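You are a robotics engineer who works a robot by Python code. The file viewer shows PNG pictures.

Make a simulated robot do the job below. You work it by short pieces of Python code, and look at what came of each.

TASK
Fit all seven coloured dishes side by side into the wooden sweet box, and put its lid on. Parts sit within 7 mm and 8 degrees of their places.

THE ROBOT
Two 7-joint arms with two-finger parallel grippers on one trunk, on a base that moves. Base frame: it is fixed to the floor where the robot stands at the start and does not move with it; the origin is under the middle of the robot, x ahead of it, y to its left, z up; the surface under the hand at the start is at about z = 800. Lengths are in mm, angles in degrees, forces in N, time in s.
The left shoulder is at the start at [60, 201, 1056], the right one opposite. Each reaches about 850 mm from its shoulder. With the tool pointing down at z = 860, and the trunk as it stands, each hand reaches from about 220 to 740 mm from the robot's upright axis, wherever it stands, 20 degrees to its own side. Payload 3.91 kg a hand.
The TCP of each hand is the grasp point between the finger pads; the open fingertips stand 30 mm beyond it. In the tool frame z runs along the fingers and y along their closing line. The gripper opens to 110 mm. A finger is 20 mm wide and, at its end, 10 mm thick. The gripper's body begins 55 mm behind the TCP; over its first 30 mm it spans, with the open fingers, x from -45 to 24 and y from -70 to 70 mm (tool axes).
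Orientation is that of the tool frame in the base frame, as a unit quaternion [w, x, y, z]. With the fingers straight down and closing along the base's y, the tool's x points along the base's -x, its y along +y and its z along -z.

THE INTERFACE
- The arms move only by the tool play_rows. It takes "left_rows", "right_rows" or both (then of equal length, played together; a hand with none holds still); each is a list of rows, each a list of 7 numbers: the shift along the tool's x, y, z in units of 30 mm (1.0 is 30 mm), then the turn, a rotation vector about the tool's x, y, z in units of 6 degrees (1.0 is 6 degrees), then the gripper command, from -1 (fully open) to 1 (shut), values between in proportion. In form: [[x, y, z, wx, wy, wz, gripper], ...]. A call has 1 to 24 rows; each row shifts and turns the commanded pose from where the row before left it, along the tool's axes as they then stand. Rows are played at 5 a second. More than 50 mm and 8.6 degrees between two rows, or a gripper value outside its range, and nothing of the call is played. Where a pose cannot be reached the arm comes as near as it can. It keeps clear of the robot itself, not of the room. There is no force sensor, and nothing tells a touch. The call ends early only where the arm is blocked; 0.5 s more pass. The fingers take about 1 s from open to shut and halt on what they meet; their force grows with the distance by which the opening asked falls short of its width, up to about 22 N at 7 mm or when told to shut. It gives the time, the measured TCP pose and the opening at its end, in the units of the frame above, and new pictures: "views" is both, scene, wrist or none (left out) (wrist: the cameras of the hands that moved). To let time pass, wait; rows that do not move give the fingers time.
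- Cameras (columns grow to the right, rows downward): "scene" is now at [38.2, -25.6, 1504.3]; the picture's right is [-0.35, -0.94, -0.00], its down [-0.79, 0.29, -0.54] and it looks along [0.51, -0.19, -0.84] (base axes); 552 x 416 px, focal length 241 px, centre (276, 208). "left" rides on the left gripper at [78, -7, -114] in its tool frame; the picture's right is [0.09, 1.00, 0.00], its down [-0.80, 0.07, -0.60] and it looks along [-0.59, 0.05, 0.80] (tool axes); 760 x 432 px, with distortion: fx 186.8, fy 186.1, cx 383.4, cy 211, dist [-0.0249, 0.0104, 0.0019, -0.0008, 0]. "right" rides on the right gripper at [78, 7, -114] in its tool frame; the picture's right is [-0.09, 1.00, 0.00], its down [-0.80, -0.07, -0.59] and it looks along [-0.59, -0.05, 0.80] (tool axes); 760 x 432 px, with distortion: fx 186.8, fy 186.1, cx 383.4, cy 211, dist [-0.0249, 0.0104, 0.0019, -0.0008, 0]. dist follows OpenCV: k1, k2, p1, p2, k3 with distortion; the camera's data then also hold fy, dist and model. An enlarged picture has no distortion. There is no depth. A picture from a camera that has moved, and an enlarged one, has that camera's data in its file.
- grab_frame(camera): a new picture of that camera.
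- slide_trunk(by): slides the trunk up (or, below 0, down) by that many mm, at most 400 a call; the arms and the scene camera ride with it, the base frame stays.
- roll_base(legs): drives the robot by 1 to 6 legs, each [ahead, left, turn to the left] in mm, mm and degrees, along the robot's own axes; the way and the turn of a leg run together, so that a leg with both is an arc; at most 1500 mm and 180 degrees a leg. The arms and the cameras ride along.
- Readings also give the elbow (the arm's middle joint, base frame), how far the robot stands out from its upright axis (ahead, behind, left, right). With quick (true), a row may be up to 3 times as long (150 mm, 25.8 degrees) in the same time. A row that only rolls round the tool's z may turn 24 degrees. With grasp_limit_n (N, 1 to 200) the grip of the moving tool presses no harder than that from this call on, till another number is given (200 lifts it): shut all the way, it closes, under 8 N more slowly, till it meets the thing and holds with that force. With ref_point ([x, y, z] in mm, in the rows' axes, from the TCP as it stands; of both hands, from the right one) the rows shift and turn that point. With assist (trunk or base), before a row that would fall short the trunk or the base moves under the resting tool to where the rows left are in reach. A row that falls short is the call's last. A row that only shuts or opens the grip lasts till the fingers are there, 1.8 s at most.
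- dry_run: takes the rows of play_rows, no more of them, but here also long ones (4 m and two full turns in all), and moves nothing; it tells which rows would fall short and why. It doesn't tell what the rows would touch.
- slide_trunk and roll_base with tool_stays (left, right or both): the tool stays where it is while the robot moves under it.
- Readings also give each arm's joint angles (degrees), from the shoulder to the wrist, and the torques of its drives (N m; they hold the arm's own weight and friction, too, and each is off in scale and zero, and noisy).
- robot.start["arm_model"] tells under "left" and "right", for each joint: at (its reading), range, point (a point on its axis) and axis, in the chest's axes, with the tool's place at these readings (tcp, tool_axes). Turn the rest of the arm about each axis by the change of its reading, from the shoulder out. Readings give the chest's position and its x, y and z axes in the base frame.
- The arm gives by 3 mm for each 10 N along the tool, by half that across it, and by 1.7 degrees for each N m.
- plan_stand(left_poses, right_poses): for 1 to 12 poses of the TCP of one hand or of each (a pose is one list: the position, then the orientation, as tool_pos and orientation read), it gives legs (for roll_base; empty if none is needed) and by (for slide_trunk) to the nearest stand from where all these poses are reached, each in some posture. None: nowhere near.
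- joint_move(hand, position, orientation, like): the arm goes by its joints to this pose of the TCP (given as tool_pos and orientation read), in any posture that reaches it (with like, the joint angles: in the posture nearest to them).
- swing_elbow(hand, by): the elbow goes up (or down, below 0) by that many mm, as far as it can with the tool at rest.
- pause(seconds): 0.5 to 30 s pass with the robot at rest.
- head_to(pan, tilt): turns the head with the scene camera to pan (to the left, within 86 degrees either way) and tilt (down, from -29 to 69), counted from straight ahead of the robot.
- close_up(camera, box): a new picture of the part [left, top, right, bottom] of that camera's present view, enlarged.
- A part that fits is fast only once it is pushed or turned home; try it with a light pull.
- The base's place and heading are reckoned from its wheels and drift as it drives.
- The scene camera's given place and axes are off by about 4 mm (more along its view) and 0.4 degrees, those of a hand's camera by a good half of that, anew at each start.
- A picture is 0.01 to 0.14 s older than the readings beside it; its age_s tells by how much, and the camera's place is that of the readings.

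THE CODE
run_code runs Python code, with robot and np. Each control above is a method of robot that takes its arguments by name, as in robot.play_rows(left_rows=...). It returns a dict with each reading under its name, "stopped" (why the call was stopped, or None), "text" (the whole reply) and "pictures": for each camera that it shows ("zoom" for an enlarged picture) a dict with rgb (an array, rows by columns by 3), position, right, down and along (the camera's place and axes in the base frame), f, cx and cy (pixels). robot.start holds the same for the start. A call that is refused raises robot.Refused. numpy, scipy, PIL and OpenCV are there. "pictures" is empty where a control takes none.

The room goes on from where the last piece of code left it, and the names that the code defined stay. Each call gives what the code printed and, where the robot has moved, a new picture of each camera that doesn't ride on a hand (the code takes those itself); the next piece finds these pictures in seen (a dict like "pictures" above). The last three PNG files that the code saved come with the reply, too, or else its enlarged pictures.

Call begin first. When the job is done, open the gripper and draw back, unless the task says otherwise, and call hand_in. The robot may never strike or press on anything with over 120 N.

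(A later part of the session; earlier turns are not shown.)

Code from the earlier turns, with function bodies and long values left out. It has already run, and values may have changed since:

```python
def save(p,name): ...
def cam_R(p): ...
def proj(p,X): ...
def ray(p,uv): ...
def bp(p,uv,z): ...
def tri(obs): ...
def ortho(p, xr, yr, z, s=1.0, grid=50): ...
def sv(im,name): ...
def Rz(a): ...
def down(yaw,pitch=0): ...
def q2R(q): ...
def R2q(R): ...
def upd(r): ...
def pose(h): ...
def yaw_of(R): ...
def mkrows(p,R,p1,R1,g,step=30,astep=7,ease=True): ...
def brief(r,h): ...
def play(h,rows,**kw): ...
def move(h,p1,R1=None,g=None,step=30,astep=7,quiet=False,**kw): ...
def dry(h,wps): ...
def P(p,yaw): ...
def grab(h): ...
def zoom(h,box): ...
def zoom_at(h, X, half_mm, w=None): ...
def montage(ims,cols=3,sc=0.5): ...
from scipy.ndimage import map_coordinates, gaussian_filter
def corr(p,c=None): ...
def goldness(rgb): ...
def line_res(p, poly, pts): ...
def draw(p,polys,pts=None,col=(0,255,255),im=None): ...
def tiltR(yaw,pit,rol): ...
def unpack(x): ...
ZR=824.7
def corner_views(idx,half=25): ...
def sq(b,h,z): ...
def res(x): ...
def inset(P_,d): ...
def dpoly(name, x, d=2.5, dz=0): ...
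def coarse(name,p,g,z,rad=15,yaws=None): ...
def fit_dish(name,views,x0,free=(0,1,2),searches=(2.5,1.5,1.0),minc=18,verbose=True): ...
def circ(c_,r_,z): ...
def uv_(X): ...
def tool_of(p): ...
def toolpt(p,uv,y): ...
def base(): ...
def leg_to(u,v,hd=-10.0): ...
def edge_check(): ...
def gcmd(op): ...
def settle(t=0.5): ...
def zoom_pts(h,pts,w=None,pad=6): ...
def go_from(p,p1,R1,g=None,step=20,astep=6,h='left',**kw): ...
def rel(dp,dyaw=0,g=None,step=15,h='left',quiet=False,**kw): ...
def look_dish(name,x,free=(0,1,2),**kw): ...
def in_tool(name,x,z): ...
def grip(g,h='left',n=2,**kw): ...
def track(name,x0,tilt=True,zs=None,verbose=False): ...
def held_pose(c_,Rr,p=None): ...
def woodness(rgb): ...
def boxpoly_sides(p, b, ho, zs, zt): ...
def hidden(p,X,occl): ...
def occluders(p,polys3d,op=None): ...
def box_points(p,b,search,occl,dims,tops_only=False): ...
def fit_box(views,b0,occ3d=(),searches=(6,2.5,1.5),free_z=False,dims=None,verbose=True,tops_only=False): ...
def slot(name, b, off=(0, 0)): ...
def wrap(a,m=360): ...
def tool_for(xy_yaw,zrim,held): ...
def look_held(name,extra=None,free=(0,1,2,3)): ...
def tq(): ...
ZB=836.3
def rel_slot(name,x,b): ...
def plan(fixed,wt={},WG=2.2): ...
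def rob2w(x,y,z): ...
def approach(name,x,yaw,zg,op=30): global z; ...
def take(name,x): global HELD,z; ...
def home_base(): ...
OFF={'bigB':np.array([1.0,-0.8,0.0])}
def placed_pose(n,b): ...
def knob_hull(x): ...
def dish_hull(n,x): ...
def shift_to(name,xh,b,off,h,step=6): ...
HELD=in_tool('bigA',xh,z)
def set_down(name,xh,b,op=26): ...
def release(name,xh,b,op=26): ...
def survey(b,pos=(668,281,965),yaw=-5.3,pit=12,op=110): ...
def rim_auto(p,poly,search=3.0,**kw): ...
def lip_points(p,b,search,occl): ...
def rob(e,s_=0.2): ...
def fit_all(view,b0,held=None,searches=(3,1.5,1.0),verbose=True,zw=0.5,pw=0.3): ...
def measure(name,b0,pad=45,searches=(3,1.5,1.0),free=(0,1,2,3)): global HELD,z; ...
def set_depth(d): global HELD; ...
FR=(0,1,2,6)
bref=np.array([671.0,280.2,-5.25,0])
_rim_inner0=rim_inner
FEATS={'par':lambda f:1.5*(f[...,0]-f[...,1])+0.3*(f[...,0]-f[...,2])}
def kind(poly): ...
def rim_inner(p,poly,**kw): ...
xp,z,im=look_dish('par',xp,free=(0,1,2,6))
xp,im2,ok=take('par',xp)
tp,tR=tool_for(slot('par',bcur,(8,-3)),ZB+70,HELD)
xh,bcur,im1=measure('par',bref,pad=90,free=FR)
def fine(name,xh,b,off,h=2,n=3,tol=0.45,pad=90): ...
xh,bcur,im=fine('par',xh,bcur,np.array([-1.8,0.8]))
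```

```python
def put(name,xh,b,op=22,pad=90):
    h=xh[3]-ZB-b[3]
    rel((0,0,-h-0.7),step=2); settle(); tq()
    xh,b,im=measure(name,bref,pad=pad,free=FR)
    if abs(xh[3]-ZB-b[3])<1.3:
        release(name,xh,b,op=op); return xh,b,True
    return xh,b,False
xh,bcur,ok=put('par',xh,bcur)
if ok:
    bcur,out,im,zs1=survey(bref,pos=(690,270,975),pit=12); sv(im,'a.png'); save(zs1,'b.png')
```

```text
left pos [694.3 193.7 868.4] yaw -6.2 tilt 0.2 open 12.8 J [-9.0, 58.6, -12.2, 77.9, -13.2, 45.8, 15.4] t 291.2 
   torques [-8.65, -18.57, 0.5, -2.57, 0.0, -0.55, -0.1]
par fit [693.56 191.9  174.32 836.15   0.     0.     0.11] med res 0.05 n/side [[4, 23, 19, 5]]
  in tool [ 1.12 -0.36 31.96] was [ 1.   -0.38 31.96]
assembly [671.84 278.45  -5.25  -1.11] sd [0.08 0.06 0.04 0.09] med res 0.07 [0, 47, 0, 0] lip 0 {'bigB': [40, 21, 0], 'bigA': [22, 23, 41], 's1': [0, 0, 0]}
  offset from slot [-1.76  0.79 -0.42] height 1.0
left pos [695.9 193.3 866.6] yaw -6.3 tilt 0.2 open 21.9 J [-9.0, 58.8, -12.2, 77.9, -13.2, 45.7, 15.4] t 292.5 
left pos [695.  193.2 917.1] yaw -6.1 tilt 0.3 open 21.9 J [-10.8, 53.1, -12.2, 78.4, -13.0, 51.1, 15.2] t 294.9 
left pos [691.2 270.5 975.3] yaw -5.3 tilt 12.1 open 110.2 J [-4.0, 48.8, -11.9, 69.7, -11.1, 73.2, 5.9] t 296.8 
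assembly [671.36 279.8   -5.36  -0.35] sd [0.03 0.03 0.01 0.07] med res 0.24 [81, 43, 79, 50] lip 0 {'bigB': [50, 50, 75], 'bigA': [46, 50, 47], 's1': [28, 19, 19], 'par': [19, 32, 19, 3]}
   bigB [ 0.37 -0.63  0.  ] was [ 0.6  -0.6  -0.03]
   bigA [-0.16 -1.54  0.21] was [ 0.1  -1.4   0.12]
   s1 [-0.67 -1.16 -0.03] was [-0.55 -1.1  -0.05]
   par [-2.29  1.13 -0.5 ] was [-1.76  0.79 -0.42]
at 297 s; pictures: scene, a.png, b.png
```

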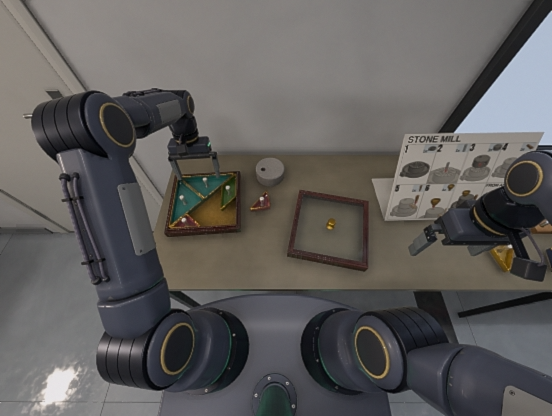

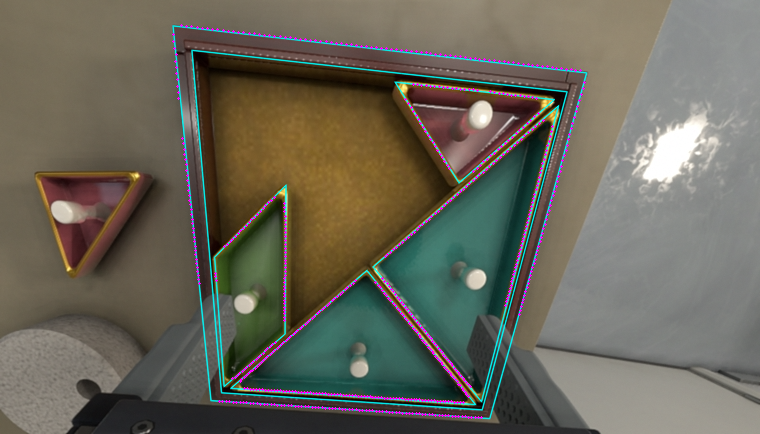

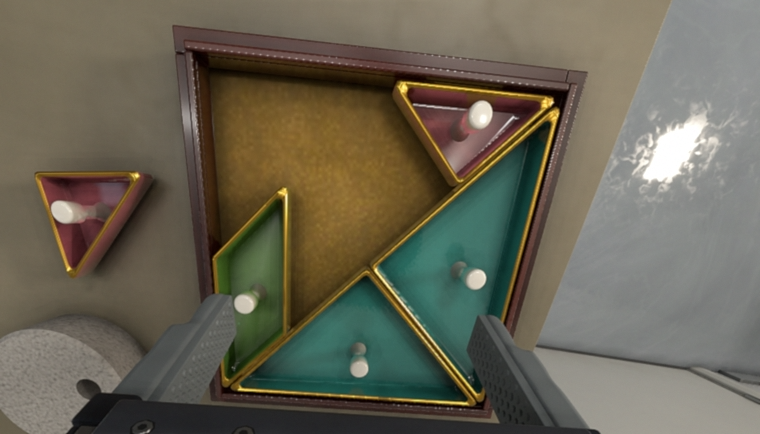

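```python
for k_ in out: OFF[k_]=out[k_].copy()
print(dry('left',[((636,78,950),down(45)),((636,78,858),down(45))]))
move('left',(640,82,950),down(45),g=gcmd(28)); settle()
w=grab('left'); x,sc=coarse('s2',corr(w),(636,78),ZR,rad=20); print(x,sc)
xs,im=approach('s2',x,x[2]+90,858,op=28); sv(im,'a.png')
```

```text
every row is in reach
left pos [638.7  82.2 949.1] yaw 45.0 tilt 0.3 open 27.6 J [-32.7, 54.3, -23.1, 82.4, -0.8, 51.6, 73.0] t 299.9 
[634.    76.67 -45.   824.7 ] 30.554115
s2 fit [633.94  77.74 -45.2  824.7    0.     0.     0.  ] med res 0.15 n/side [[19, 30, 19]]
left pos [634.6  78.6 887.5] yaw 45.0 tilt 0.3 open 27.6 J [-30.3, 61.0, -21.9, 82.8, 0.2, 44.8, 72.7] t 302.0 
s2 fit [633.66  77.49 -45.17 824.7    0.     0.     0.  ] med res 0.03 n/side [[19, 8, 19]]
  in tool [ 0.62 -0.84 63.83]
left pos [634.5  76.3 856.9] yaw 45.0 tilt 0.3 open 27.6 J [-29.0, 64.7, -21.5, 81.9, 0.6, 41.7, 72.6] t 304.2 
s2 fit [633.54  77.36 -44.9  824.7    0.     0.     0.  ] med res 0.05 n/side [[10, 4, 8]]
  in tool [-0.26  0.82 34.6 ]
at 305 s; pictures: scene, a.png
```

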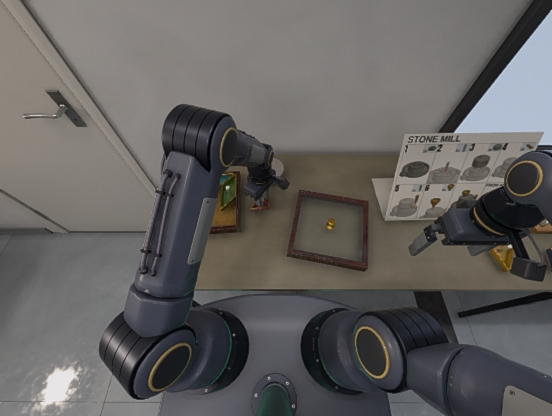

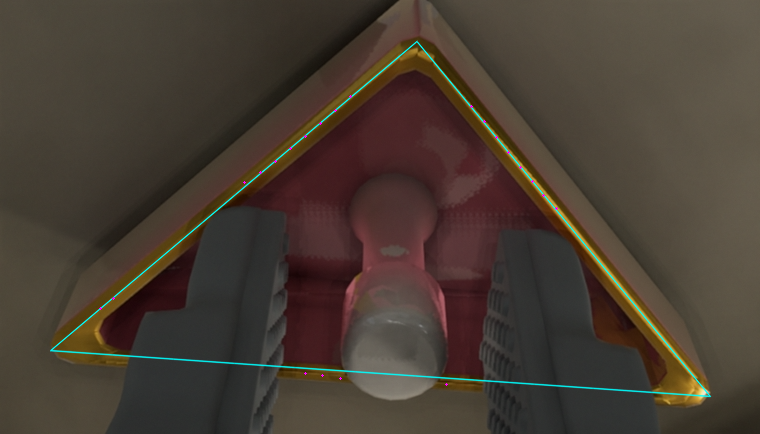

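```python
xs,im2,ok=take('s2',xs); sv(im2,'a.png'); print(ok)
```

```text
left pos [635.1  78.8 857.6] yaw 45.0 tilt 0.0 open 12.8 J [-29.0, 64.5, -21.4, 82.4, 0.6, 41.1, 72.5] t 305.5 
opening 12.8
s2 fit [634.32  77.05 -45.29 826.61   0.     0.     0.  ] med res 0.06 n/side [[19, 4, 19]]
  in tool [ 0.9  -0.24 31.28]
left pos [635.4  77.2 861.4] yaw 45.0 tilt 0.0 open 12.8 J [-29.1, 64.1, -21.5, 82.4, 0.6, 41.6, 72.5] t 308.1 
s2 world [633.15  76.11 -45.25 829.49   0.     0.  ] tool [633.69  77.02 860.75] in tool [ 0.92 -0.23 31.26] tilt in tool [ 0.18 -0.07]
left pos [635.7  77.3 871.6] yaw 45.0 tilt 0.0 open 12.8 J [-29.7, 62.9, -21.7, 82.6, 0.5, 42.6, 72.6] t 310.1 
s2 world [633.38  76.85 -45.25 839.1    0.     0.  ] tool [633.96  77.72 870.45] in tool [ 0.89 -0.21 31.35] tilt in tool [0.26 0.  ]
True
at 311 s; pictures: scene, a.png
```

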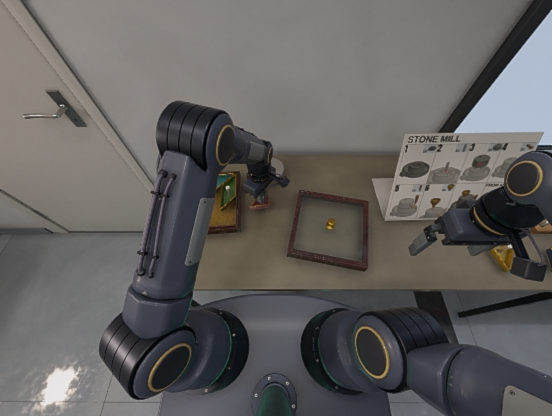

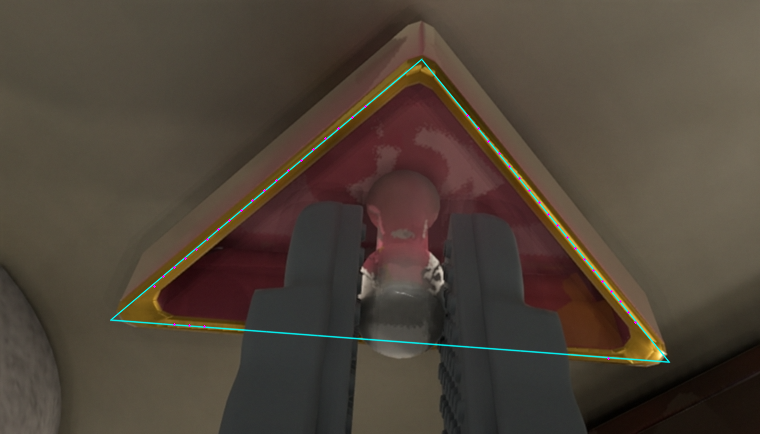

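```python
set_depth(32.7)
rel((0,0,78),step=20)
tp,tR=tool_for(slot('s2',bcur,(8,-2)),ZB+72,HELD); print(tp,yaw_of(tR))
print(dry('left',[(tp,tR),(tp-[0,0,72],tR)]))
move('left',tp,tR,step=20,astep=6); settle()
xh,bcur,im1=measure('s2',bref,pad=70,free=FR)
shift_to('s2',xh,bcur,(8,-2),32,step=10)
xh,bcur,im=measure('s2',bref,pad=70,free=FR); sv(im1,'a.png'); sv(im,'b.png')
```

```text
left pos [635.1  77.4 948.9] yaw 45.0 tilt 0.2 open 12.8 J [-33.2, 54.3, -23.1, 82.5, -0.4, 51.9, 73.1] t 312.4 
[660.25 245.45 941.  ] -95.05205753039202
every row is in reach
left pos [662.2 247.2 942. ] yaw -95.0 tilt 0.5 open 12.7 J [5.7, 42.5, 7.6, 89.9, -32.5, 52.2, -64.4] t 318.7 
s2 fit [660.24 246.66 174.6  909.41   0.     0.    -0.07] med res 0.08 n/side [[19, 4, 19]]
  in tool [ 0.44 -0.28 32.7 ] was [ 0.17 -0.15 32.7 ]
assembly [672.45 279.86  -5.31   0.  ] sd [0.03 0.04 0.02 0.06] med res 0.11 [63, 40, 72, 0] lip 0 {'bigB': [45, 50, 73], 'bigA': [0, 35, 42], 's1': [15, 19, 6], 'par': [19, 1, 0, 14]}
  offset from slot [ 9.08 -2.88 -0.09] height 73.1
left pos [661.5 245.  900.7] yaw -94.9 tilt 0.4 open 12.7 J [6.2, 47.3, 6.1, 89.8, -34.2, 47.3, -63.1] t 321.0 
s2 fit [660.86 245.01 174.6  867.05   0.     0.    -0.05] med res 0.07 n/side [[19, 4, 19]]
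  in tool [ 0.48 -0.32 32.7 ] was [ 0.44 -0.28 32.7 ]
assembly [672.03 280.18  -5.34  -1.56] sd [0.03 0.04 0.02 0.05] med res 0.10 [64, 40, 72, 0] lip 0 {'bigB': [45, 50, 73], 'bigA': [0, 35, 42], 's1': [14, 19, 6], 'par': [19, 0, 2, 13]}
  offset from slot [ 7.85 -1.   -0.06] height 32.3
at 321 s; pictures: scene, a.png, b.png
```

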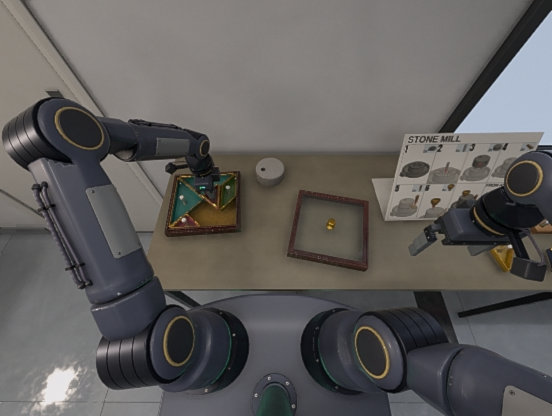

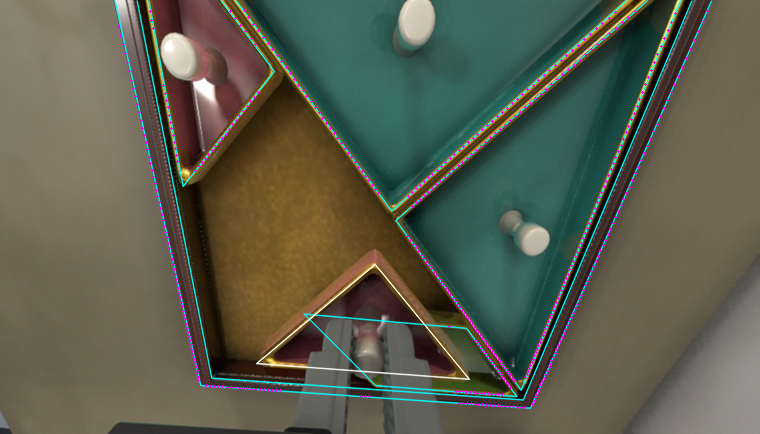

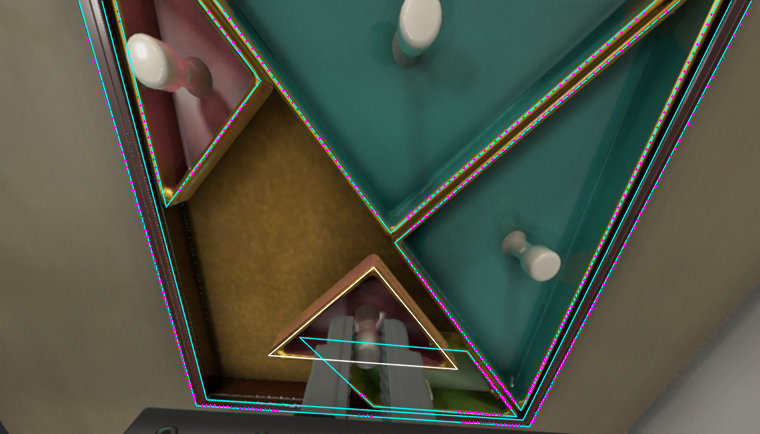

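```python
shift_to('s2',xh,bcur,(7,-1),18,step=6); tq()
xh,bcur,im=measure('s2',bref,pad=70,free=FR)
shift_to('s2',xh,bcur,(4,0),3,step=6); tq()
xh,bcur,im=measure('s2',bref,pad=70,free=FR)
xh,bcur,im=fine('s2',xh,bcur,np.array([-1.6,1.2]),pad=70); sv(im,'b.png')
save(zoom_pts('left',dpoly('s2',xh,d=-10)),'a.png')
```

```text
left pos [662.6 243.4 885.9] yaw -94.9 tilt 0.4 open 12.7 J [6.4, 49.1, 5.5, 89.7, -34.8, 45.6, -62.7] t 322.9 
   torques [-7.61, -19.2, 2.17, -2.22, -0.17, -0.14, -0.03]
s2 fit [662.5  244.63 174.55 853.38   0.     0.    -0.12] med res 0.07 n/side [[19, 4, 19]]
  in tool [ 0.44 -0.34 32.7 ] was [ 0.48 -0.32 32.7 ]
assembly [673.3  279.68  -5.29  -0.57] sd [0.03 0.04 0.02 0.05] med res 0.08 [61, 0, 64, 0] lip 0 {'bigB': [44, 50, 72], 'bigA': [0, 34, 41], 's1': [13, 19, 5], 'par': [19, 0, 2]}
  offset from slot [ 7.52 -1.17 -0.16] height 17.6
left pos [664.8 243.8 871.7] yaw -94.9 tilt 0.4 open 12.7 J [6.6, 51.3, 5.0, 88.5, -35.3, 44.4, -62.5] t 325.0 
   torques [-7.92, -19.28, 2.53, -2.41, -0.18, -0.16, -0.03]
s2 fit [665.64 243.86 174.61 837.72   0.     0.    -0.12] med res 0.05 n/side [[19, 4, 19]]
  in tool [ 0.4  -0.31 32.7 ] was [ 0.44 -0.34 32.7 ]
assembly [672.69 280.4   -5.22  -1.62] sd [0.03 0.04 0.02 0.05] med res 0.10 [55, 0, 54, 0] lip 0 {'bigB': [41, 48, 67], 'bigA': [0, 32, 38], 's1': [12, 19, 3], 'par': [14, 0, 0]}
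  offset from slot [ 3.7  -0.04 -0.17] height 3.0
left pos [671.  241.6 871.1] yaw -94.5 tilt 0.3 open 12.7 J [6.5, 52.0, 5.1, 87.2, -34.9, 45.1, -62.4] t 326.7 
   torques [-7.82, -19.83, 2.08, -2.28, -0.18, -0.15, -0.11]
s2 fit [670.19 241.04 175.15 837.84   0.     0.    -0.13] med res 0.04 n/side [[19, 4, 19]]
  in tool [ 0.4  -0.32 32.7 ] was [ 0.4  -0.31 32.7 ]
assembly [672.48 278.96  -5.23  -1.01] sd [0.03 0.05 0.02 0.05] med res 0.08 [55, 0, 53, 0] lip 0 {'bigB': [41, 21, 67], 'bigA': [0, 31, 38], 's1': [12, 19, 2], 'par': [14, 0, 1]}
  offset from slot [-1.17  0.9   0.38] height 2.6
left pos [672.  241.4 869.9] yaw -95.1 tilt 0.2 open 12.7 J [6.6, 52.2, 5.2, 86.9, -35.0, 45.3, -62.9] t 327.7 
   torques [-8.19, -19.63, 1.95, -2.22, -0.15, -0.12, -0.05]
s2 fit [672.17 241.16 174.6  837.88   0.     0.    -0.11] med res 0.05 n/side [[19, 4, 19]]
  in tool [ 0.41 -0.33 32.7 ] was [ 0.4  -0.32 32.7 ]
assembly [673.83 279.37  -5.27  -0.02] sd [0.03 0.05 0.02 0.05] med res 0.09 [55, 0, 52, 0] lip 0 {'bigB': [40, 21, 66], 'bigA': [0, 31, 37], 's1': [12, 19, 2], 'par': [14, 0, 2]}
  offset from slot [-1.86  1.13 -0.12] height 1.6
at 328 s; pictures: scene, b.png, a.png
```

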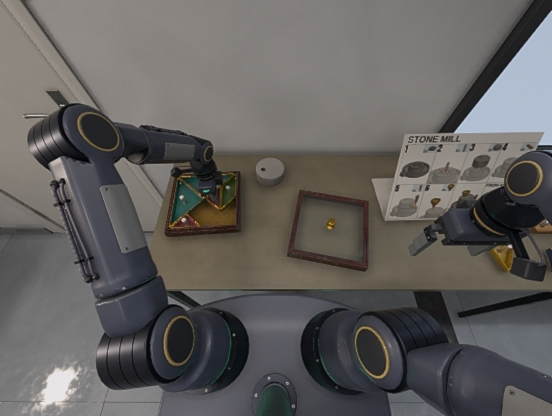

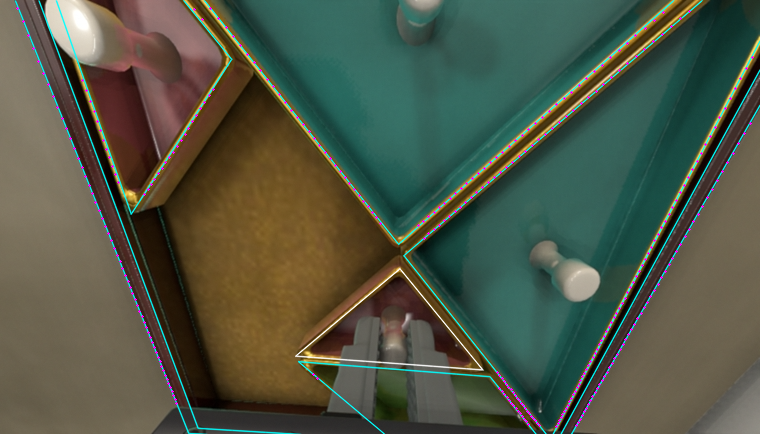

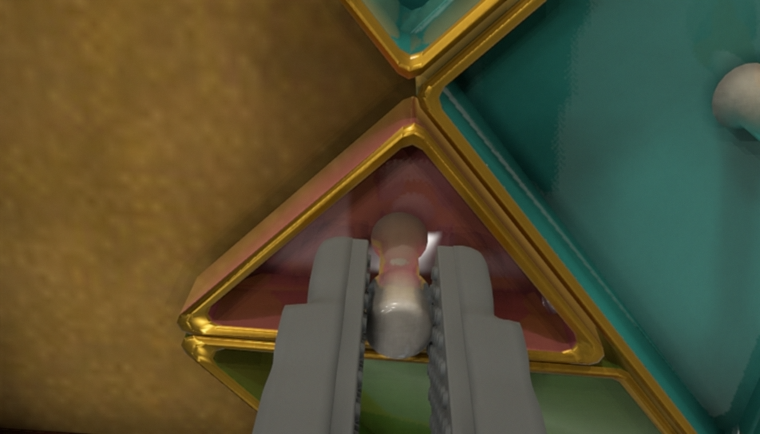

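```python
xh,bcur,ok=put('s2',xh,bcur,pad=70)
if ok:
    bcur,out,im,zs1=survey(bref,pos=(690,270,975),pit=12); sv(im,'a.png'); save(zs1,'b.png')
```

```text
left pos [671.8 241.3 869.4] yaw -95.1 tilt 0.0 open 12.7 J [6.5, 52.3, 5.2, 86.8, -35.1, 45.3, -62.8] t 329.2 
   torques [-7.6, -18.17, 1.72, -1.7, -0.1, -0.12, -0.04]
s2 fit [672.05 240.93 174.62 837.28   0.     0.    -0.11] med res 0.05 n/side [[19, 4, 19]]
  in tool [ 0.39 -0.34 32.7 ] was [ 0.41 -0.33 32.7 ]
assembly [673.83 279.37  -5.28  -0.04] sd [0.03 0.05 0.02 0.05] med res 0.09 [54, 0, 52, 0] lip 0 {'bigB': [40, 22, 66], 'bigA': [0, 31, 37], 's1': [12, 19, 2], 'par': [14, 0, 2]}
  offset from slot [-1.77  1.37 -0.1 ] height 1.0
left pos [671.4 240.4 866.9] yaw -95.1 tilt 0.6 open 21.6 J [7.0, 52.5, 5.4, 86.8, -34.8, 45.1, -63.3] t 330.5 
left pos [672.2 242.7 918.5] yaw -95.1 tilt 0.6 open 21.6 J [6.1, 46.7, 7.3, 87.0, -32.7, 51.0, -64.7] t 332.9 
left pos [688.7 269.  975.4] yaw -5.2 tilt 11.7 open 109.8 J [-4.0, 48.5, -11.3, 70.5, -12.0, 72.6, 6.9] t 336.5 
assembly [672.19 279.73  -5.31   0.23] sd [0.02 0.02 0.01 0.06] med res 0.19 [81, 44, 79, 50] lip 0 {'bigB': [50, 50, 75], 'bigA': [46, 50, 46], 's1': [28, 19, 19], 'par': [19, 32, 19, 3], 's2': [19, 30, 19]}
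   bigB [ 0.33 -0.67 -0.02] was [ 0.37 -0.63  0.  ]
   bigA [-0.24 -1.6   0.19] was [-0.16 -1.54  0.21]
   s1 [-0.83 -1.19 -0.02] was [-0.67 -1.16 -0.03]
   par [-2.49  1.18 -0.48] was [-2.29  1.13 -0.5 ]
   s2 [-1.66  1.46 -0.04] was [-1.77  1.37 -0.1 ]
at 337 s; pictures: scene, a.png, b.png
```

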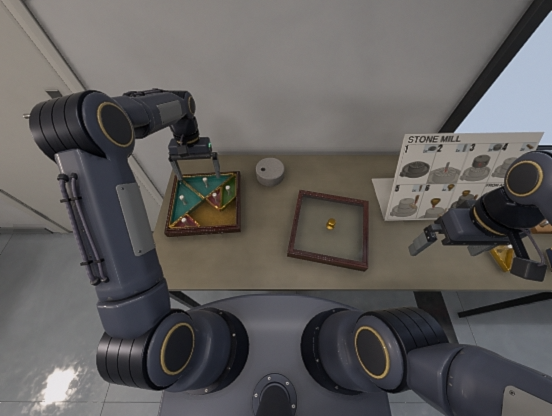

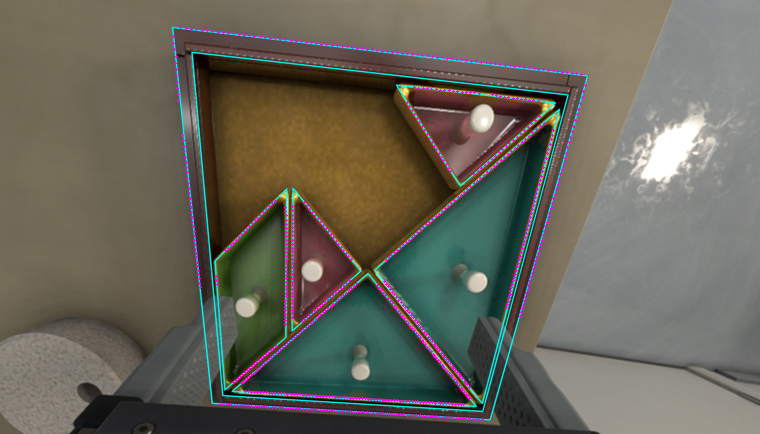

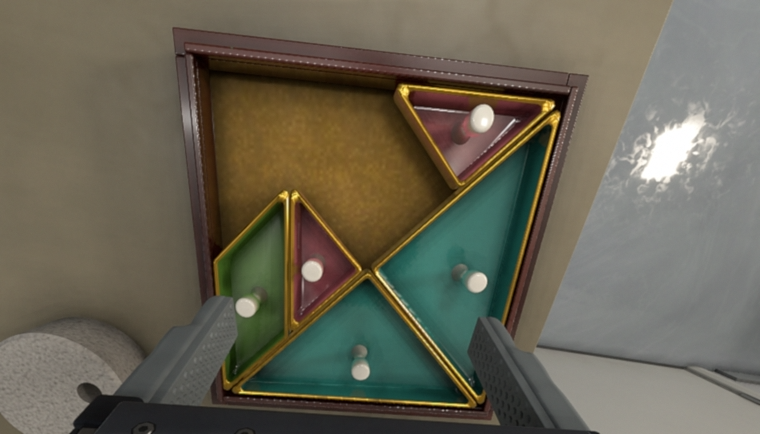

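```python
OFF['s2']=np.array([-1.6,1.43,-0.05]); OFF['par']=np.array([-2.35,1.15,-0.49]); OFF['s1']=np.array([-0.72,-1.17,-0.03])
move('left',rob2w(390,40,990),down(-10),g=gcmd(28))
r=upd(robot.roll_base(legs=leg_to(-315,-520))); print(r['stopped'],base(),uv_(base()))
r=upd(robot.roll_base(legs=leg_to(-315,-1290))); print(r['stopped'],base(),uv_(base()),r['chest position']); settle()
w=grab('left'); save(w,'a.png')
x,sc=coarse('sq',corr(w),(255,-845),ZR,rad=25,yaws=np.arange(-45,45,1.5)); print(x,sc)
```

```text
left pos [504.   95.1 990.3] yaw -9.6 tilt 0.4 open 28.2 J [-35.7, 35.2, -9.6, 109.1, -16.8, 47.0, 40.2] t 339.8 
None [-2.1 30.2 -9.6] [[-317.05 -523.04]]
None [-136.7 -732.   -10.1] [[ -317.01 -1297.23]] [-137.0, -732.8, 1110.5]
[ 251.   -846.33   19.5   824.7 ] 21.073914
at 346 s; pictures: scene, a.png
```

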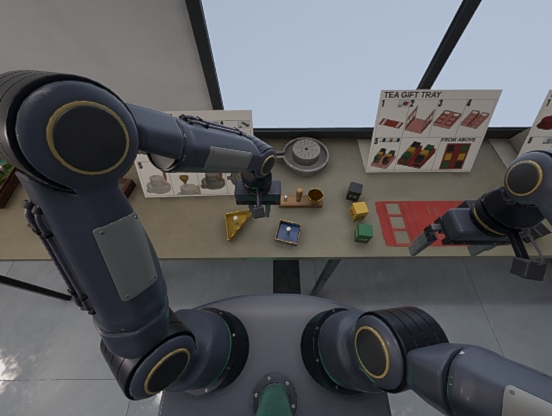

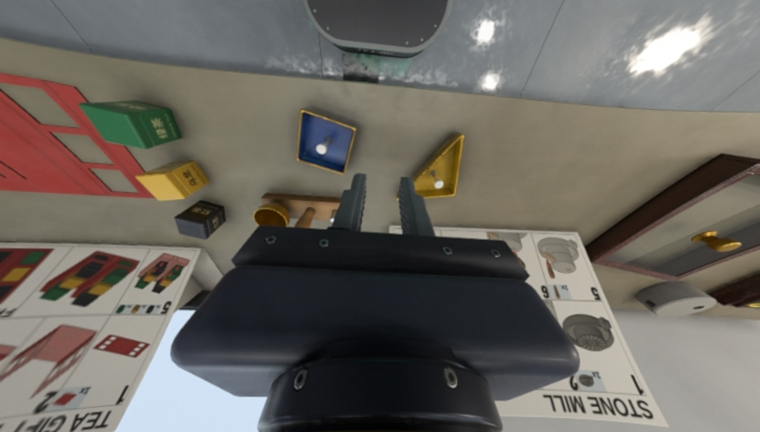

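```python
print(dry('left',[((251,-846,950),down(-25.5)),((251,-846,855),down(-25.5))]))
move('left',(255,-846,950),down(-25.5)); settle()
x[2]=19.5+90
xs,im=approach('sq',x,-25.5,856,op=28)
c_=in_tool('sq',xs,z)[0]
if np.hypot(c_[0],c_[1])<2: xs,im2,ok=take('sq',xs); sv(montage([im,im2],2,1),'a.png'); print(ok)
```

```text
every row is in reach
left pos [ 255.2 -846.5  949.6] yaw -25.7 tilt 0.3 open 28.2 J [-38.6, 49.4, -4.2, 98.0, -18.5, 46.2, 34.5] t 347.8 
sq fit [ 250.69 -846.9   110.3   824.7     0.      0.      0.  ] med res 0.12 n/side [[14, 20, 20, 20]]
left pos [ 250.7 -845.6  888.4] yaw -25.5 tilt 0.1 open 28.2 J [-37.4, 56.7, -5.6, 99.5, -19.7, 36.8, 35.6] t 350.0 
sq fit [ 250.28 -846.5   110.27  824.7     0.      0.      0.  ] med res 0.10 n/side [[11, 12, 20, 13]]
  in tool [ 0.13  0.31 64.  ]
left pos [ 251.  -845.9  856. ] yaw -25.5 tilt 0.1 open 28.2 J [-36.9, 61.4, -6.6, 98.9, -20.3, 32.5, 36.1] t 352.2 
sq fit [ 250.95 -844.77  110.34  824.7     0.      0.      0.  ] med res 0.13 n/side [[11, 9, 20, 10]]
  in tool [ 0.37  0.08 30.33]
left pos [ 250.9 -845.7  856.5] yaw -25.5 tilt 0.1 open 13.4 J [-36.8, 61.3, -6.5, 98.9, -20.3, 32.7, 36.1] t 353.5 
opening 13.4
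sq fit [ 251.47 -845.13  110.35  823.11    0.      0.      0.  ] med res 0.03 n/side [[5, 15, 20, 19]]
  in tool [-0.39 -0.17 32.21]
left pos [ 251.7 -846.2  860. ] yaw -25.5 tilt 0.1 open 13.4 J [-36.9, 60.8, -6.4, 98.9, -20.2, 33.2, 36.0] t 356.2 
sq world [ 251.58 -847.11  110.31  826.49    0.      0.  ] tool [ 251.28 -846.7   858.83] in tool [-0.47 -0.17 32.33] tilt in tool [ 0.04 -0.14]
left pos [ 250.2 -846.5  870.3] yaw -25.5 tilt 0.1 open 13.4 J [-37.1, 59.4, -6.2, 99.1, -20.0, 34.5, 35.8] t 358.2 
sq world [ 251.39 -847.01  110.29  837.58    0.      0.  ] tool [ 251.09 -846.61  869.9 ] in tool [-0.44 -0.17 32.31] tilt in tool [-0.01 -0.12]
True
at 359 s; pictures: scene, a.png
```

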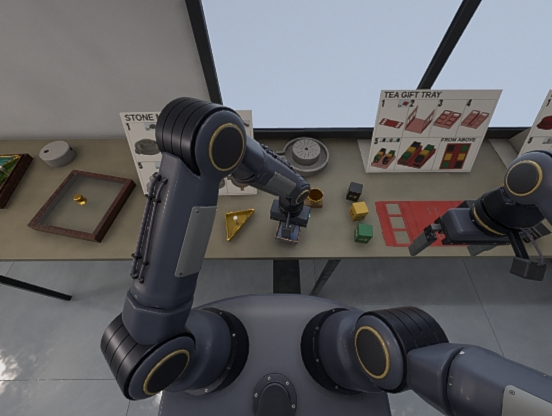

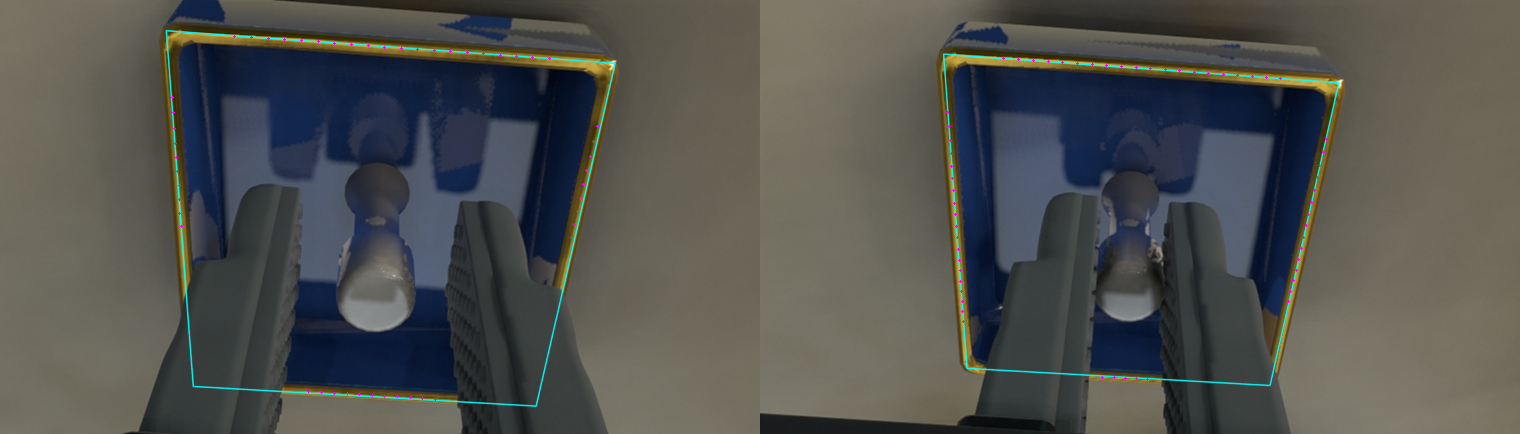

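```python
set_depth(31.4)
rel((0,0,100),step=20)
move('left',rob2w(385,40,990),down(-15),step=20)
r=upd(robot.roll_base(legs=leg_to(-315,-450))); print(r['stopped'],base(),uv_(base()))
home_base()
print(plan({k:v[:2] for k,v in OFF.items()},wt={'med':1.6}))
tp,tR=tool_for(slot('sq',bcur,(5,5)),ZB+85,HELD); print(tp,yaw_of(tR))
print(dry('left',[(tp,tR),(tp-[0,0,85],tR)]))
move('left',tp,tR,step=20,astep=5); settle()
xh,bcur,im1=measure('sq',bref,pad=100,free=FR,searches=(8,4,2.5,1.5,1)); sv(im1,'a.png')
```

```text
left pos [ 249.4 -846.2  971.6] yaw -25.7 tilt 0.1 open 13.4 J [-39.4, 46.5, -4.0, 98.4, -17.4, 48.4, 34.0] t 360.6 
left pos [ 251.1 -758.5  987.9] yaw -15.1 tilt 0.3 open 13.4 J [-35.7, 34.7, -9.0, 110.4, -17.5, 45.9, 36.4] t 362.6 
None [ 16.3 110.5 -10. ] [[-312.9  -440.75]]
None [105.7 111.5  -9.8] [[-225.01 -424.2 ]] [107.6, 114.8, 1111.4]
(np.float64(1.5428932188134525), {'bigA': array([-0.16, -1.54]), 'bigB': array([ 0.37, -0.63]), 'med': array([-0.27, -0.27]), 'sq': array([-1.2 , -0.59]), 's1': array([-0.72, -1.17]), 's2': array([-1.6 ,  1.43]), 'par': array([-2.35,  1.15])})
[611.29 280.57 952.7 ] 38.89193578623778
every row is in reach
left pos [610.6 280.7 953.1] yaw 38.6 tilt 0.2 open 13.4 J [-14.4, 36.0, -25.1, 101.3, -8.2, 43.4, 48.3] t 372.7 
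sq fit [611.03 281.28 174.51 922.29   0.     0.     0.31] med res 0.05 n/side [[5, 15, 20, 19]]
  in tool [ 0.2  -0.16 31.4 ] was [ 0.05 -0.22 31.4 ]
assembly [673.88 277.25  -5.08   1.02] sd [0.05 0.03 0.02 0.07] med res 0.15 [81, 80, 41, 24] lip 0 {'bigB': [0, 46, 39], 'bigA': [16, 11, 0], 's1': [17, 0, 10], 'par': [19, 32, 19, 32], 's2': [0, 26, 15]}
  offset from slot [ 7.36  1.56 -0.41] height 85.0
at 373 s; pictures: scene, a.png
```

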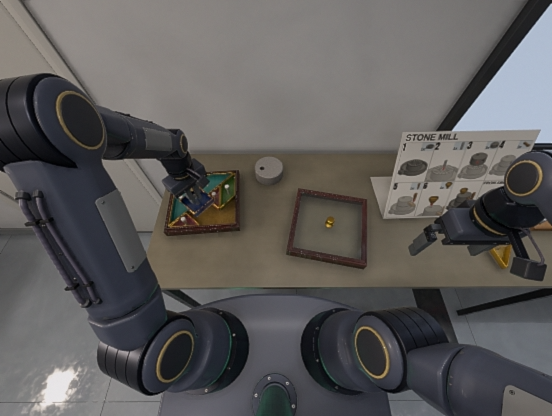

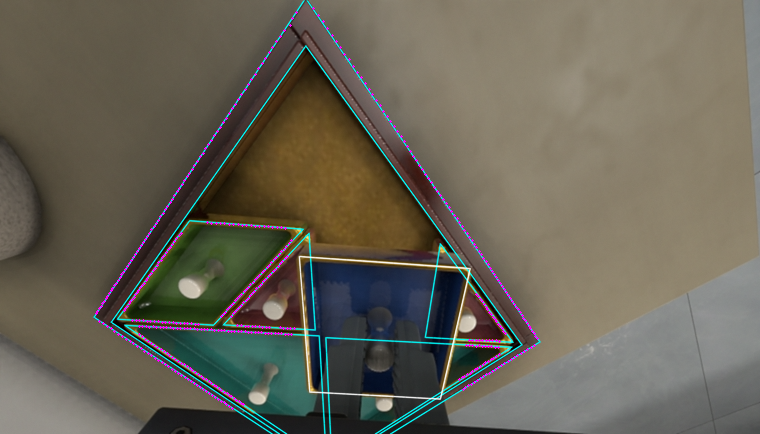

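```python
bref=np.r_[bcur[:3],0]
shift_to('sq',xh,bcur,(0,1.6),50,step=12)
xh,bcur,im1=measure('sq',bref,pad=80,free=FR)
shift_to('sq',xh,bcur,(0,1.6),31,step=8)
xh,bcur,im=measure('sq',bref,pad=80,free=FR); sv(im,'b.png')
```

```text
left pos [617.8 280.5 917.3] yaw 39.2 tilt 0.2 open 13.4 J [-11.9, 41.1, -24.2, 100.0, -7.0, 39.3, 47.8] t 374.8 
sq fit [617.85 281.07 175.01 885.31   0.     0.     0.29] med res 0.05 n/side [[5, 15, 20, 19]]
  in tool [ 0.16 -0.14 31.4 ] was [ 0.2  -0.16 31.4 ]
assembly [672.82 277.18  -5.13  -1.93] sd [0.05 0.03 0.02 0.06] med res 0.14 [72, 74, 0, 26] lip 0 {'bigB': [0, 48, 28], 'bigA': [18, 17, 0], 's1': [26, 0, 13], 'par': [19, 32, 19, 32], 's2': [0, 27, 14]}
  offset from slot [-0.5   1.04  0.13] height 50.9
left pos [617.7 280.  898.1] yaw 39.2 tilt 0.2 open 13.4 J [-10.7, 43.7, -23.7, 100.2, -6.6, 36.3, 47.6] t 376.7 
sq fit [615.9  279.32 175.03 865.33   0.     0.     0.28] med res 0.05 n/side [[5, 15, 20, 19]]
  in tool [ 0.15 -0.14 31.4 ] was [ 0.16 -0.14 31.4 ]
assembly [671.68 276.85  -5.09  -1.93] sd [0.05 0.03 0.02 0.06] med res 0.15 [73, 73, 0, 21] lip 0 {'bigB': [0, 50, 16], 'bigA': [18, 19, 0], 's1': [29, 0, 13], 'par': [19, 32, 19, 32], 's2': [0, 30, 13]}
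  offset from slot [0.17 2.49 0.12] height 31.0
at 377 s; pictures: scene, b.png
```

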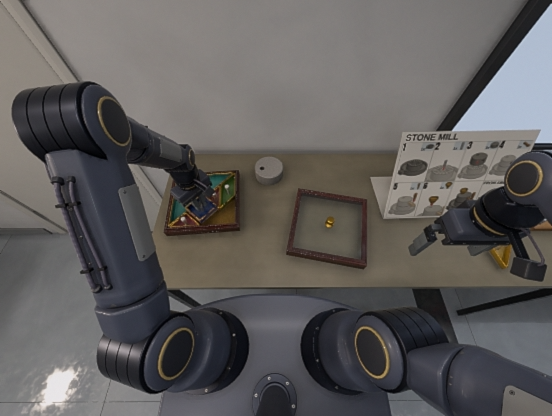

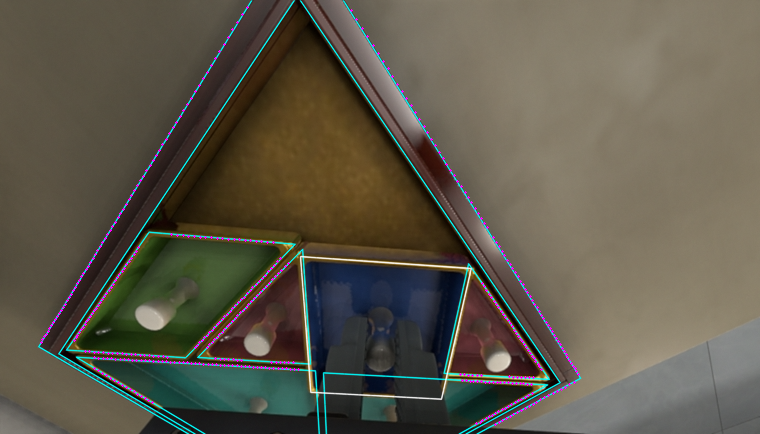

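```python
shift_to('sq',xh,bcur,(0,1.5),20,step=5); tq()
xh,bcur,im=measure('sq',bref,pad=80,free=FR)
if xh[3]-ZB-bcur[3]<22.5:
    shift_to('sq',xh,bcur,(-0.3,1.0),3,step=5); tq()
    xh,bcur,im=measure('sq',bref,pad=80,free=FR)
    xh,bcur,im=fine('sq',xh,bcur,np.array([-1.8,-0.7]),pad=80)
sv(im,'b.png'); save(zoom_pts('left',dpoly('sq',xh,d=-15)),'a.png')
```

```text
left pos [617.3 281.  886. ] yaw 39.2 tilt 0.1 open 13.4 J [-9.8, 45.1, -23.5, 100.2, -6.4, 34.9, 47.3] t 378.4 
   torques [-6.51, -16.42, -0.86, -2.7, -0.03, -0.22, -0.04]
sq fit [616.62 279.84 174.97 855.5    0.     0.     0.25] med res 0.03 n/side [[5, 15, 20, 19]]
  in tool [ 0.12 -0.15 31.4 ] was [ 0.15 -0.14 31.4 ]
assembly [672.39 276.19  -5.11  -0.84] sd [0.05 0.03 0.02 0.06] med res 0.16 [73, 71, 0, 0] lip 0 {'bigB': [0, 50, 11], 'bigA': [13, 19, 0], 's1': [30, 0, 12], 'par': [19, 32, 19, 32], 's2': [0, 30, 13]}
  offset from slot [0.27 1.33 0.09] height 20.0
left pos [619.6 280.7 870.5] yaw 39.2 tilt 0.2 open 13.4 J [-8.7, 47.6, -23.0, 99.6, -6.1, 32.8, 47.1] t 380.6 
   torques [-7.09, -17.05, -0.92, -2.34, -0.18, -0.13, -0.09]
sq fit [616.78 280.93 174.96 838.33   0.     0.     0.27] med res 0.04 n/side [[5, 15, 20, 19]]
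  in tool [ 0.09 -0.14 31.4 ] was [ 0.12 -0.15 31.4 ]
assembly [671.28 277.7   -5.16  -1.05] sd [0.04 0.03 0.02 0.06] med res 0.17 [71, 64, 0, 0] lip 0 {'bigB': [0, 48, 4], 'bigA': [4, 15, 0], 's1': [30, 17, 11], 'par': [19, 32, 19, 32], 's2': [0, 30, 11]}
  offset from slot [-1.03  1.68  0.11] height 3.1
left pos [619.3 283.2 868.9] yaw 39.2 tilt 0.2 open 13.4 J [-8.2, 47.6, -23.0, 99.6, -6.1, 32.7, 46.7] t 381.6 
   torques [-7.12, -16.83, -0.84, -2.28, -0.17, -0.1, -0.09]
sq fit [618.35 282.47 174.89 836.17   0.     0.     0.26] med res 0.03 n/side [[5, 15, 20, 19]]
  in tool [ 0.12 -0.16 31.4 ] was [ 0.09 -0.14 31.4 ]
assembly [672.61 276.38  -5.17  -2.2 ] sd [0.04 0.03 0.02 0.06] med res 0.15 [70, 59, 0, 0] lip 0 {'bigB': [0, 48, 5], 'bigA': [5, 15, 0], 's1': [30, 0, 11], 'par': [19, 32, 19, 32], 's2': [19, 30, 12]}
  offset from slot [-1.01 -1.18  0.06] height 2.1
left pos [620.8 283.2 868.9] yaw 38.6 tilt 0.4 open 13.4 J [-8.1, 47.7, -22.8, 99.3, -6.2, 32.8, 46.4] t 382.6 
   torques [-7.31, -16.66, -0.89, -2.35, -0.12, -0.18, -0.05]
sq fit [620.17 282.16 174.45 837.23   0.     0.     0.28] med res 0.04 n/side [[5, 15, 20, 19]]
  in tool [ 0.11 -0.16 31.4 ] was [ 0.12 -0.16 31.4 ]
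assembly [673.75 276.66  -5.09  -0.52] sd [0.04 0.03 0.02 0.06] med res 0.16 [70, 59, 0, 0] lip 0 {'bigB': [0, 48, 4], 'bigA': [5, 16, 0], 's1': [30, 17, 11], 'par': [19, 32, 19, 32], 's2': [19, 30, 12]}
  offset from slot [-1.75 -0.72 -0.46] height 1.4
left pos [620.3 282.3 870.4] yaw 38.9 tilt 0.4 open 13.4 J [-8.3, 47.7, -22.9, 99.1, -6.0, 33.2, 46.8] t 383.5 
   torques [-7.13, -17.13, -1.01, -2.05, -0.08, -0.15, -0.03]
sq fit [619.85 283.29 174.9  837.29   0.     0.     0.25] med res 0.04 n/side [[5, 15, 20, 19]]
  in tool [ 0.07 -0.14 31.4 ] was [ 0.11 -0.16 31.4 ]
assembly [672.53 278.09  -5.17  -1.57] sd [0.04 0.03 0.02 0.06] med res 0.16 [70, 59, 0, 0] lip 0 {'bigB': [0, 50, 5], 'bigA': [6, 17, 0], 's1': [30, 18, 11], 'par': [19, 32, 19, 32], 's2': [0, 30, 12]}
  offset from slot [-2.66 -0.43  0.07] height 2.6
at 384 s; pictures: scene, b.png, a.png
```

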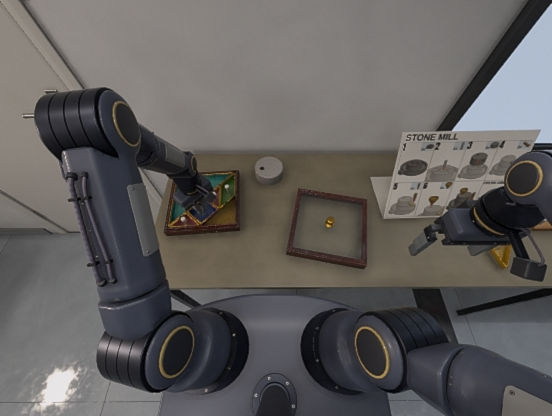

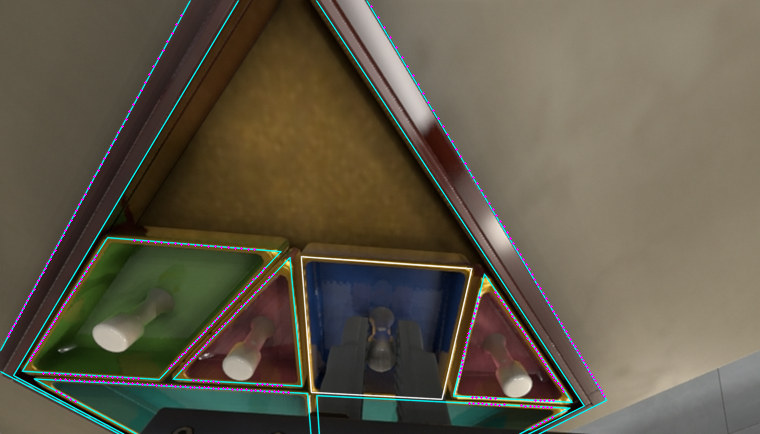

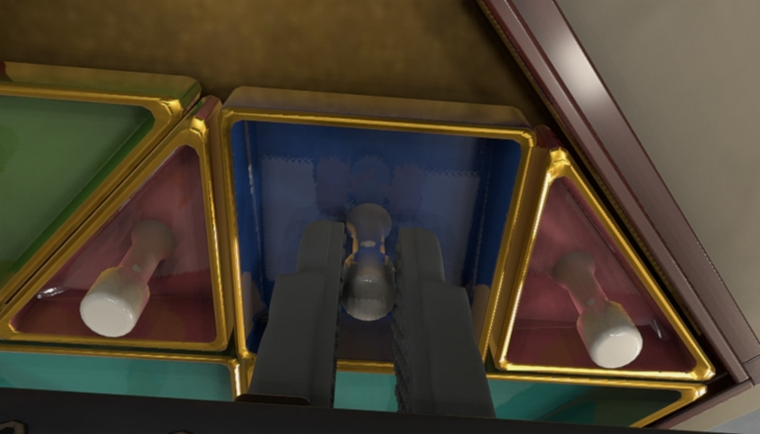

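```python
xh,bcur,ok=put('sq',xh,bcur,pad=80)
if ok:
    bcur,out,im,zs1=survey(bref,pos=(690,270,975),pit=12); sv(im,'a.png'); save(zs1,'b.png')
```

```text
left pos [621.9 281.7 868.7] yaw 39.0 tilt 0.1 open 13.4 J [-8.1, 47.8, -22.8, 99.2, -6.0, 32.8, 46.6] t 385.1 
   torques [-7.44, -14.54, -0.38, -2.13, -0.1, -0.33, -0.04]
sq fit [620.57 282.54 174.93 836.98   0.     0.     0.26] med res 0.04 n/side [[5, 15, 20, 19]]
  in tool [ 0.11 -0.2  31.4 ] was [ 0.07 -0.14 31.4 ]
assembly [673.43 276.87  -5.14  -0.52] sd [0.04 0.03 0.02 0.06] med res 0.14 [69, 56, 0, 0] lip 0 {'bigB': [0, 49, 5], 'bigA': [5, 16, 0], 's1': [30, 17, 11], 'par': [19, 32, 19, 32], 's2': [19, 30, 12]}
  offset from slot [-2.44 -0.92  0.06] height 1.2
left pos [620.3 282.  866.4] yaw 39.0 tilt 0.0 open 22.2 J [-8.0, 48.0, -22.8, 99.3, -6.0, 32.5, 46.7] t 386.6 
left pos [619.9 283.2 915.9] yaw 39.0 tilt 0.0 open 22.2 J [-11.3, 41.6, -24.2, 99.7, -6.7, 39.0, 47.2] t 389.0 
left pos [689.2 269.9 975. ] yaw -5.2 tilt 12.1 open 109.6 J [-2.8, 49.0, -10.8, 68.8, -12.2, 73.9, 6.2] t 391.5 
assembly [673.63 276.87  -5.18   0.52] sd [0.02 0.02 0.01 0.07] med res 0.22 [81, 43, 31, 49] lip 0 {'bigB': [50, 50, 75], 'bigA': [45, 50, 50], 's1': [28, 19, 19], 'par': [19, 32, 19, 2], 's2': [19, 28, 19], 'sq': [20, 20, 20, 20]}
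   bigB [ 0.32 -0.61  0.02] was [ 0.37 -0.63  0.  ]
   bigA [-0.33 -1.64  0.3 ] was [-0.16 -1.54  0.21]
   s1 [-0.79 -1.11 -0.08] was [-0.72 -1.17 -0.03]
   par [-2.43  1.23 -0.46] was [-2.35  1.15 -0.49]
   s2 [-1.75  1.56 -0.04] was [-1.6   1.43 -0.05]
   sq [-2.73 -1.14  0.11] was [-2.44 -0.92  0.06]
at 392 s; pictures: scene, a.png, b.png
```

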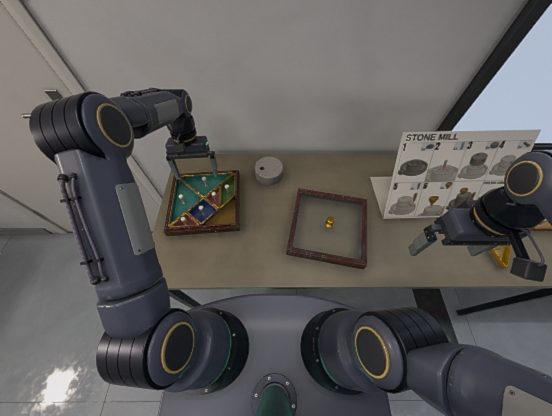

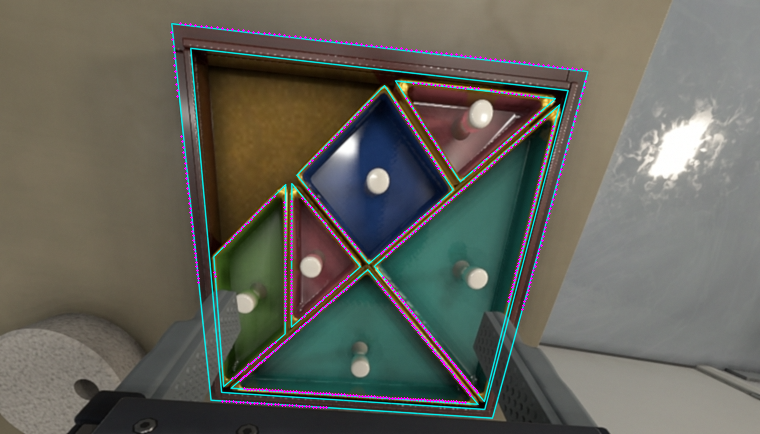

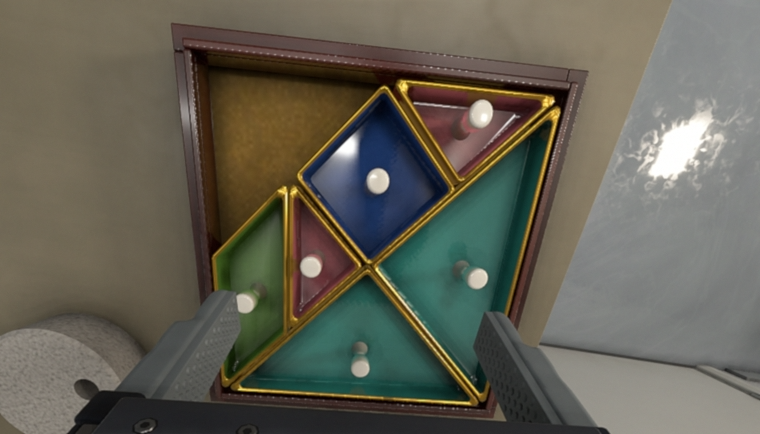

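```python
OFF['sq']=np.array([-2.65,-1.08,0.1]); OFF['bigA']=np.array([-0.22,-1.58,0.24])
bref=np.r_[bcur[:3],0]
move('left',rob2w(400,40,990),down(10),g=gcmd(28))
r=upd(robot.roll_base(legs=leg_to(-290,-520))); print(r['stopped'],base(),uv_(base()))
r=upd(robot.roll_base(legs=leg_to(-290,-1190))); print(r['stopped'],base(),uv_(base()),r['chest position']); settle()
move('left',(328,-675,950),down(35)); settle()
w=grab('left'); save(w,'a.png')
zy=zoom_at('left',(328,-675,825),70,w); save(zy,'b.png')
x,sc=coarse('med',corr(zy),(328,-675),ZR,rad=20,yaws=np.arange(-30,30,1.5)); print(x,sc)
```

```text
left pos [506.5  82.4 990.1] yaw 10.0 tilt 0.2 open 28.4 J [-39.3, 37.0, -14.0, 107.1, -13.0, 46.7, 57.1] t 394.8 
None [27.6 28.7 -9.8] [[-287.53 -519.35]]
None [ -97.6 -634.9  -10.1] [[ -295.39 -1194.78]] [-93.5, -636.8, 1110.6]
left pos [ 327.2 -674.   950.6] yaw 35.2 tilt 0.1 open 28.4 J [-39.9, 44.6, -19.9, 104.3, -6.5, 41.6, 75.0] t 402.5 
[ 327.33 -681.      0.    824.7 ] 16.2002
at 403 s; pictures: scene, a.png, b.png
```

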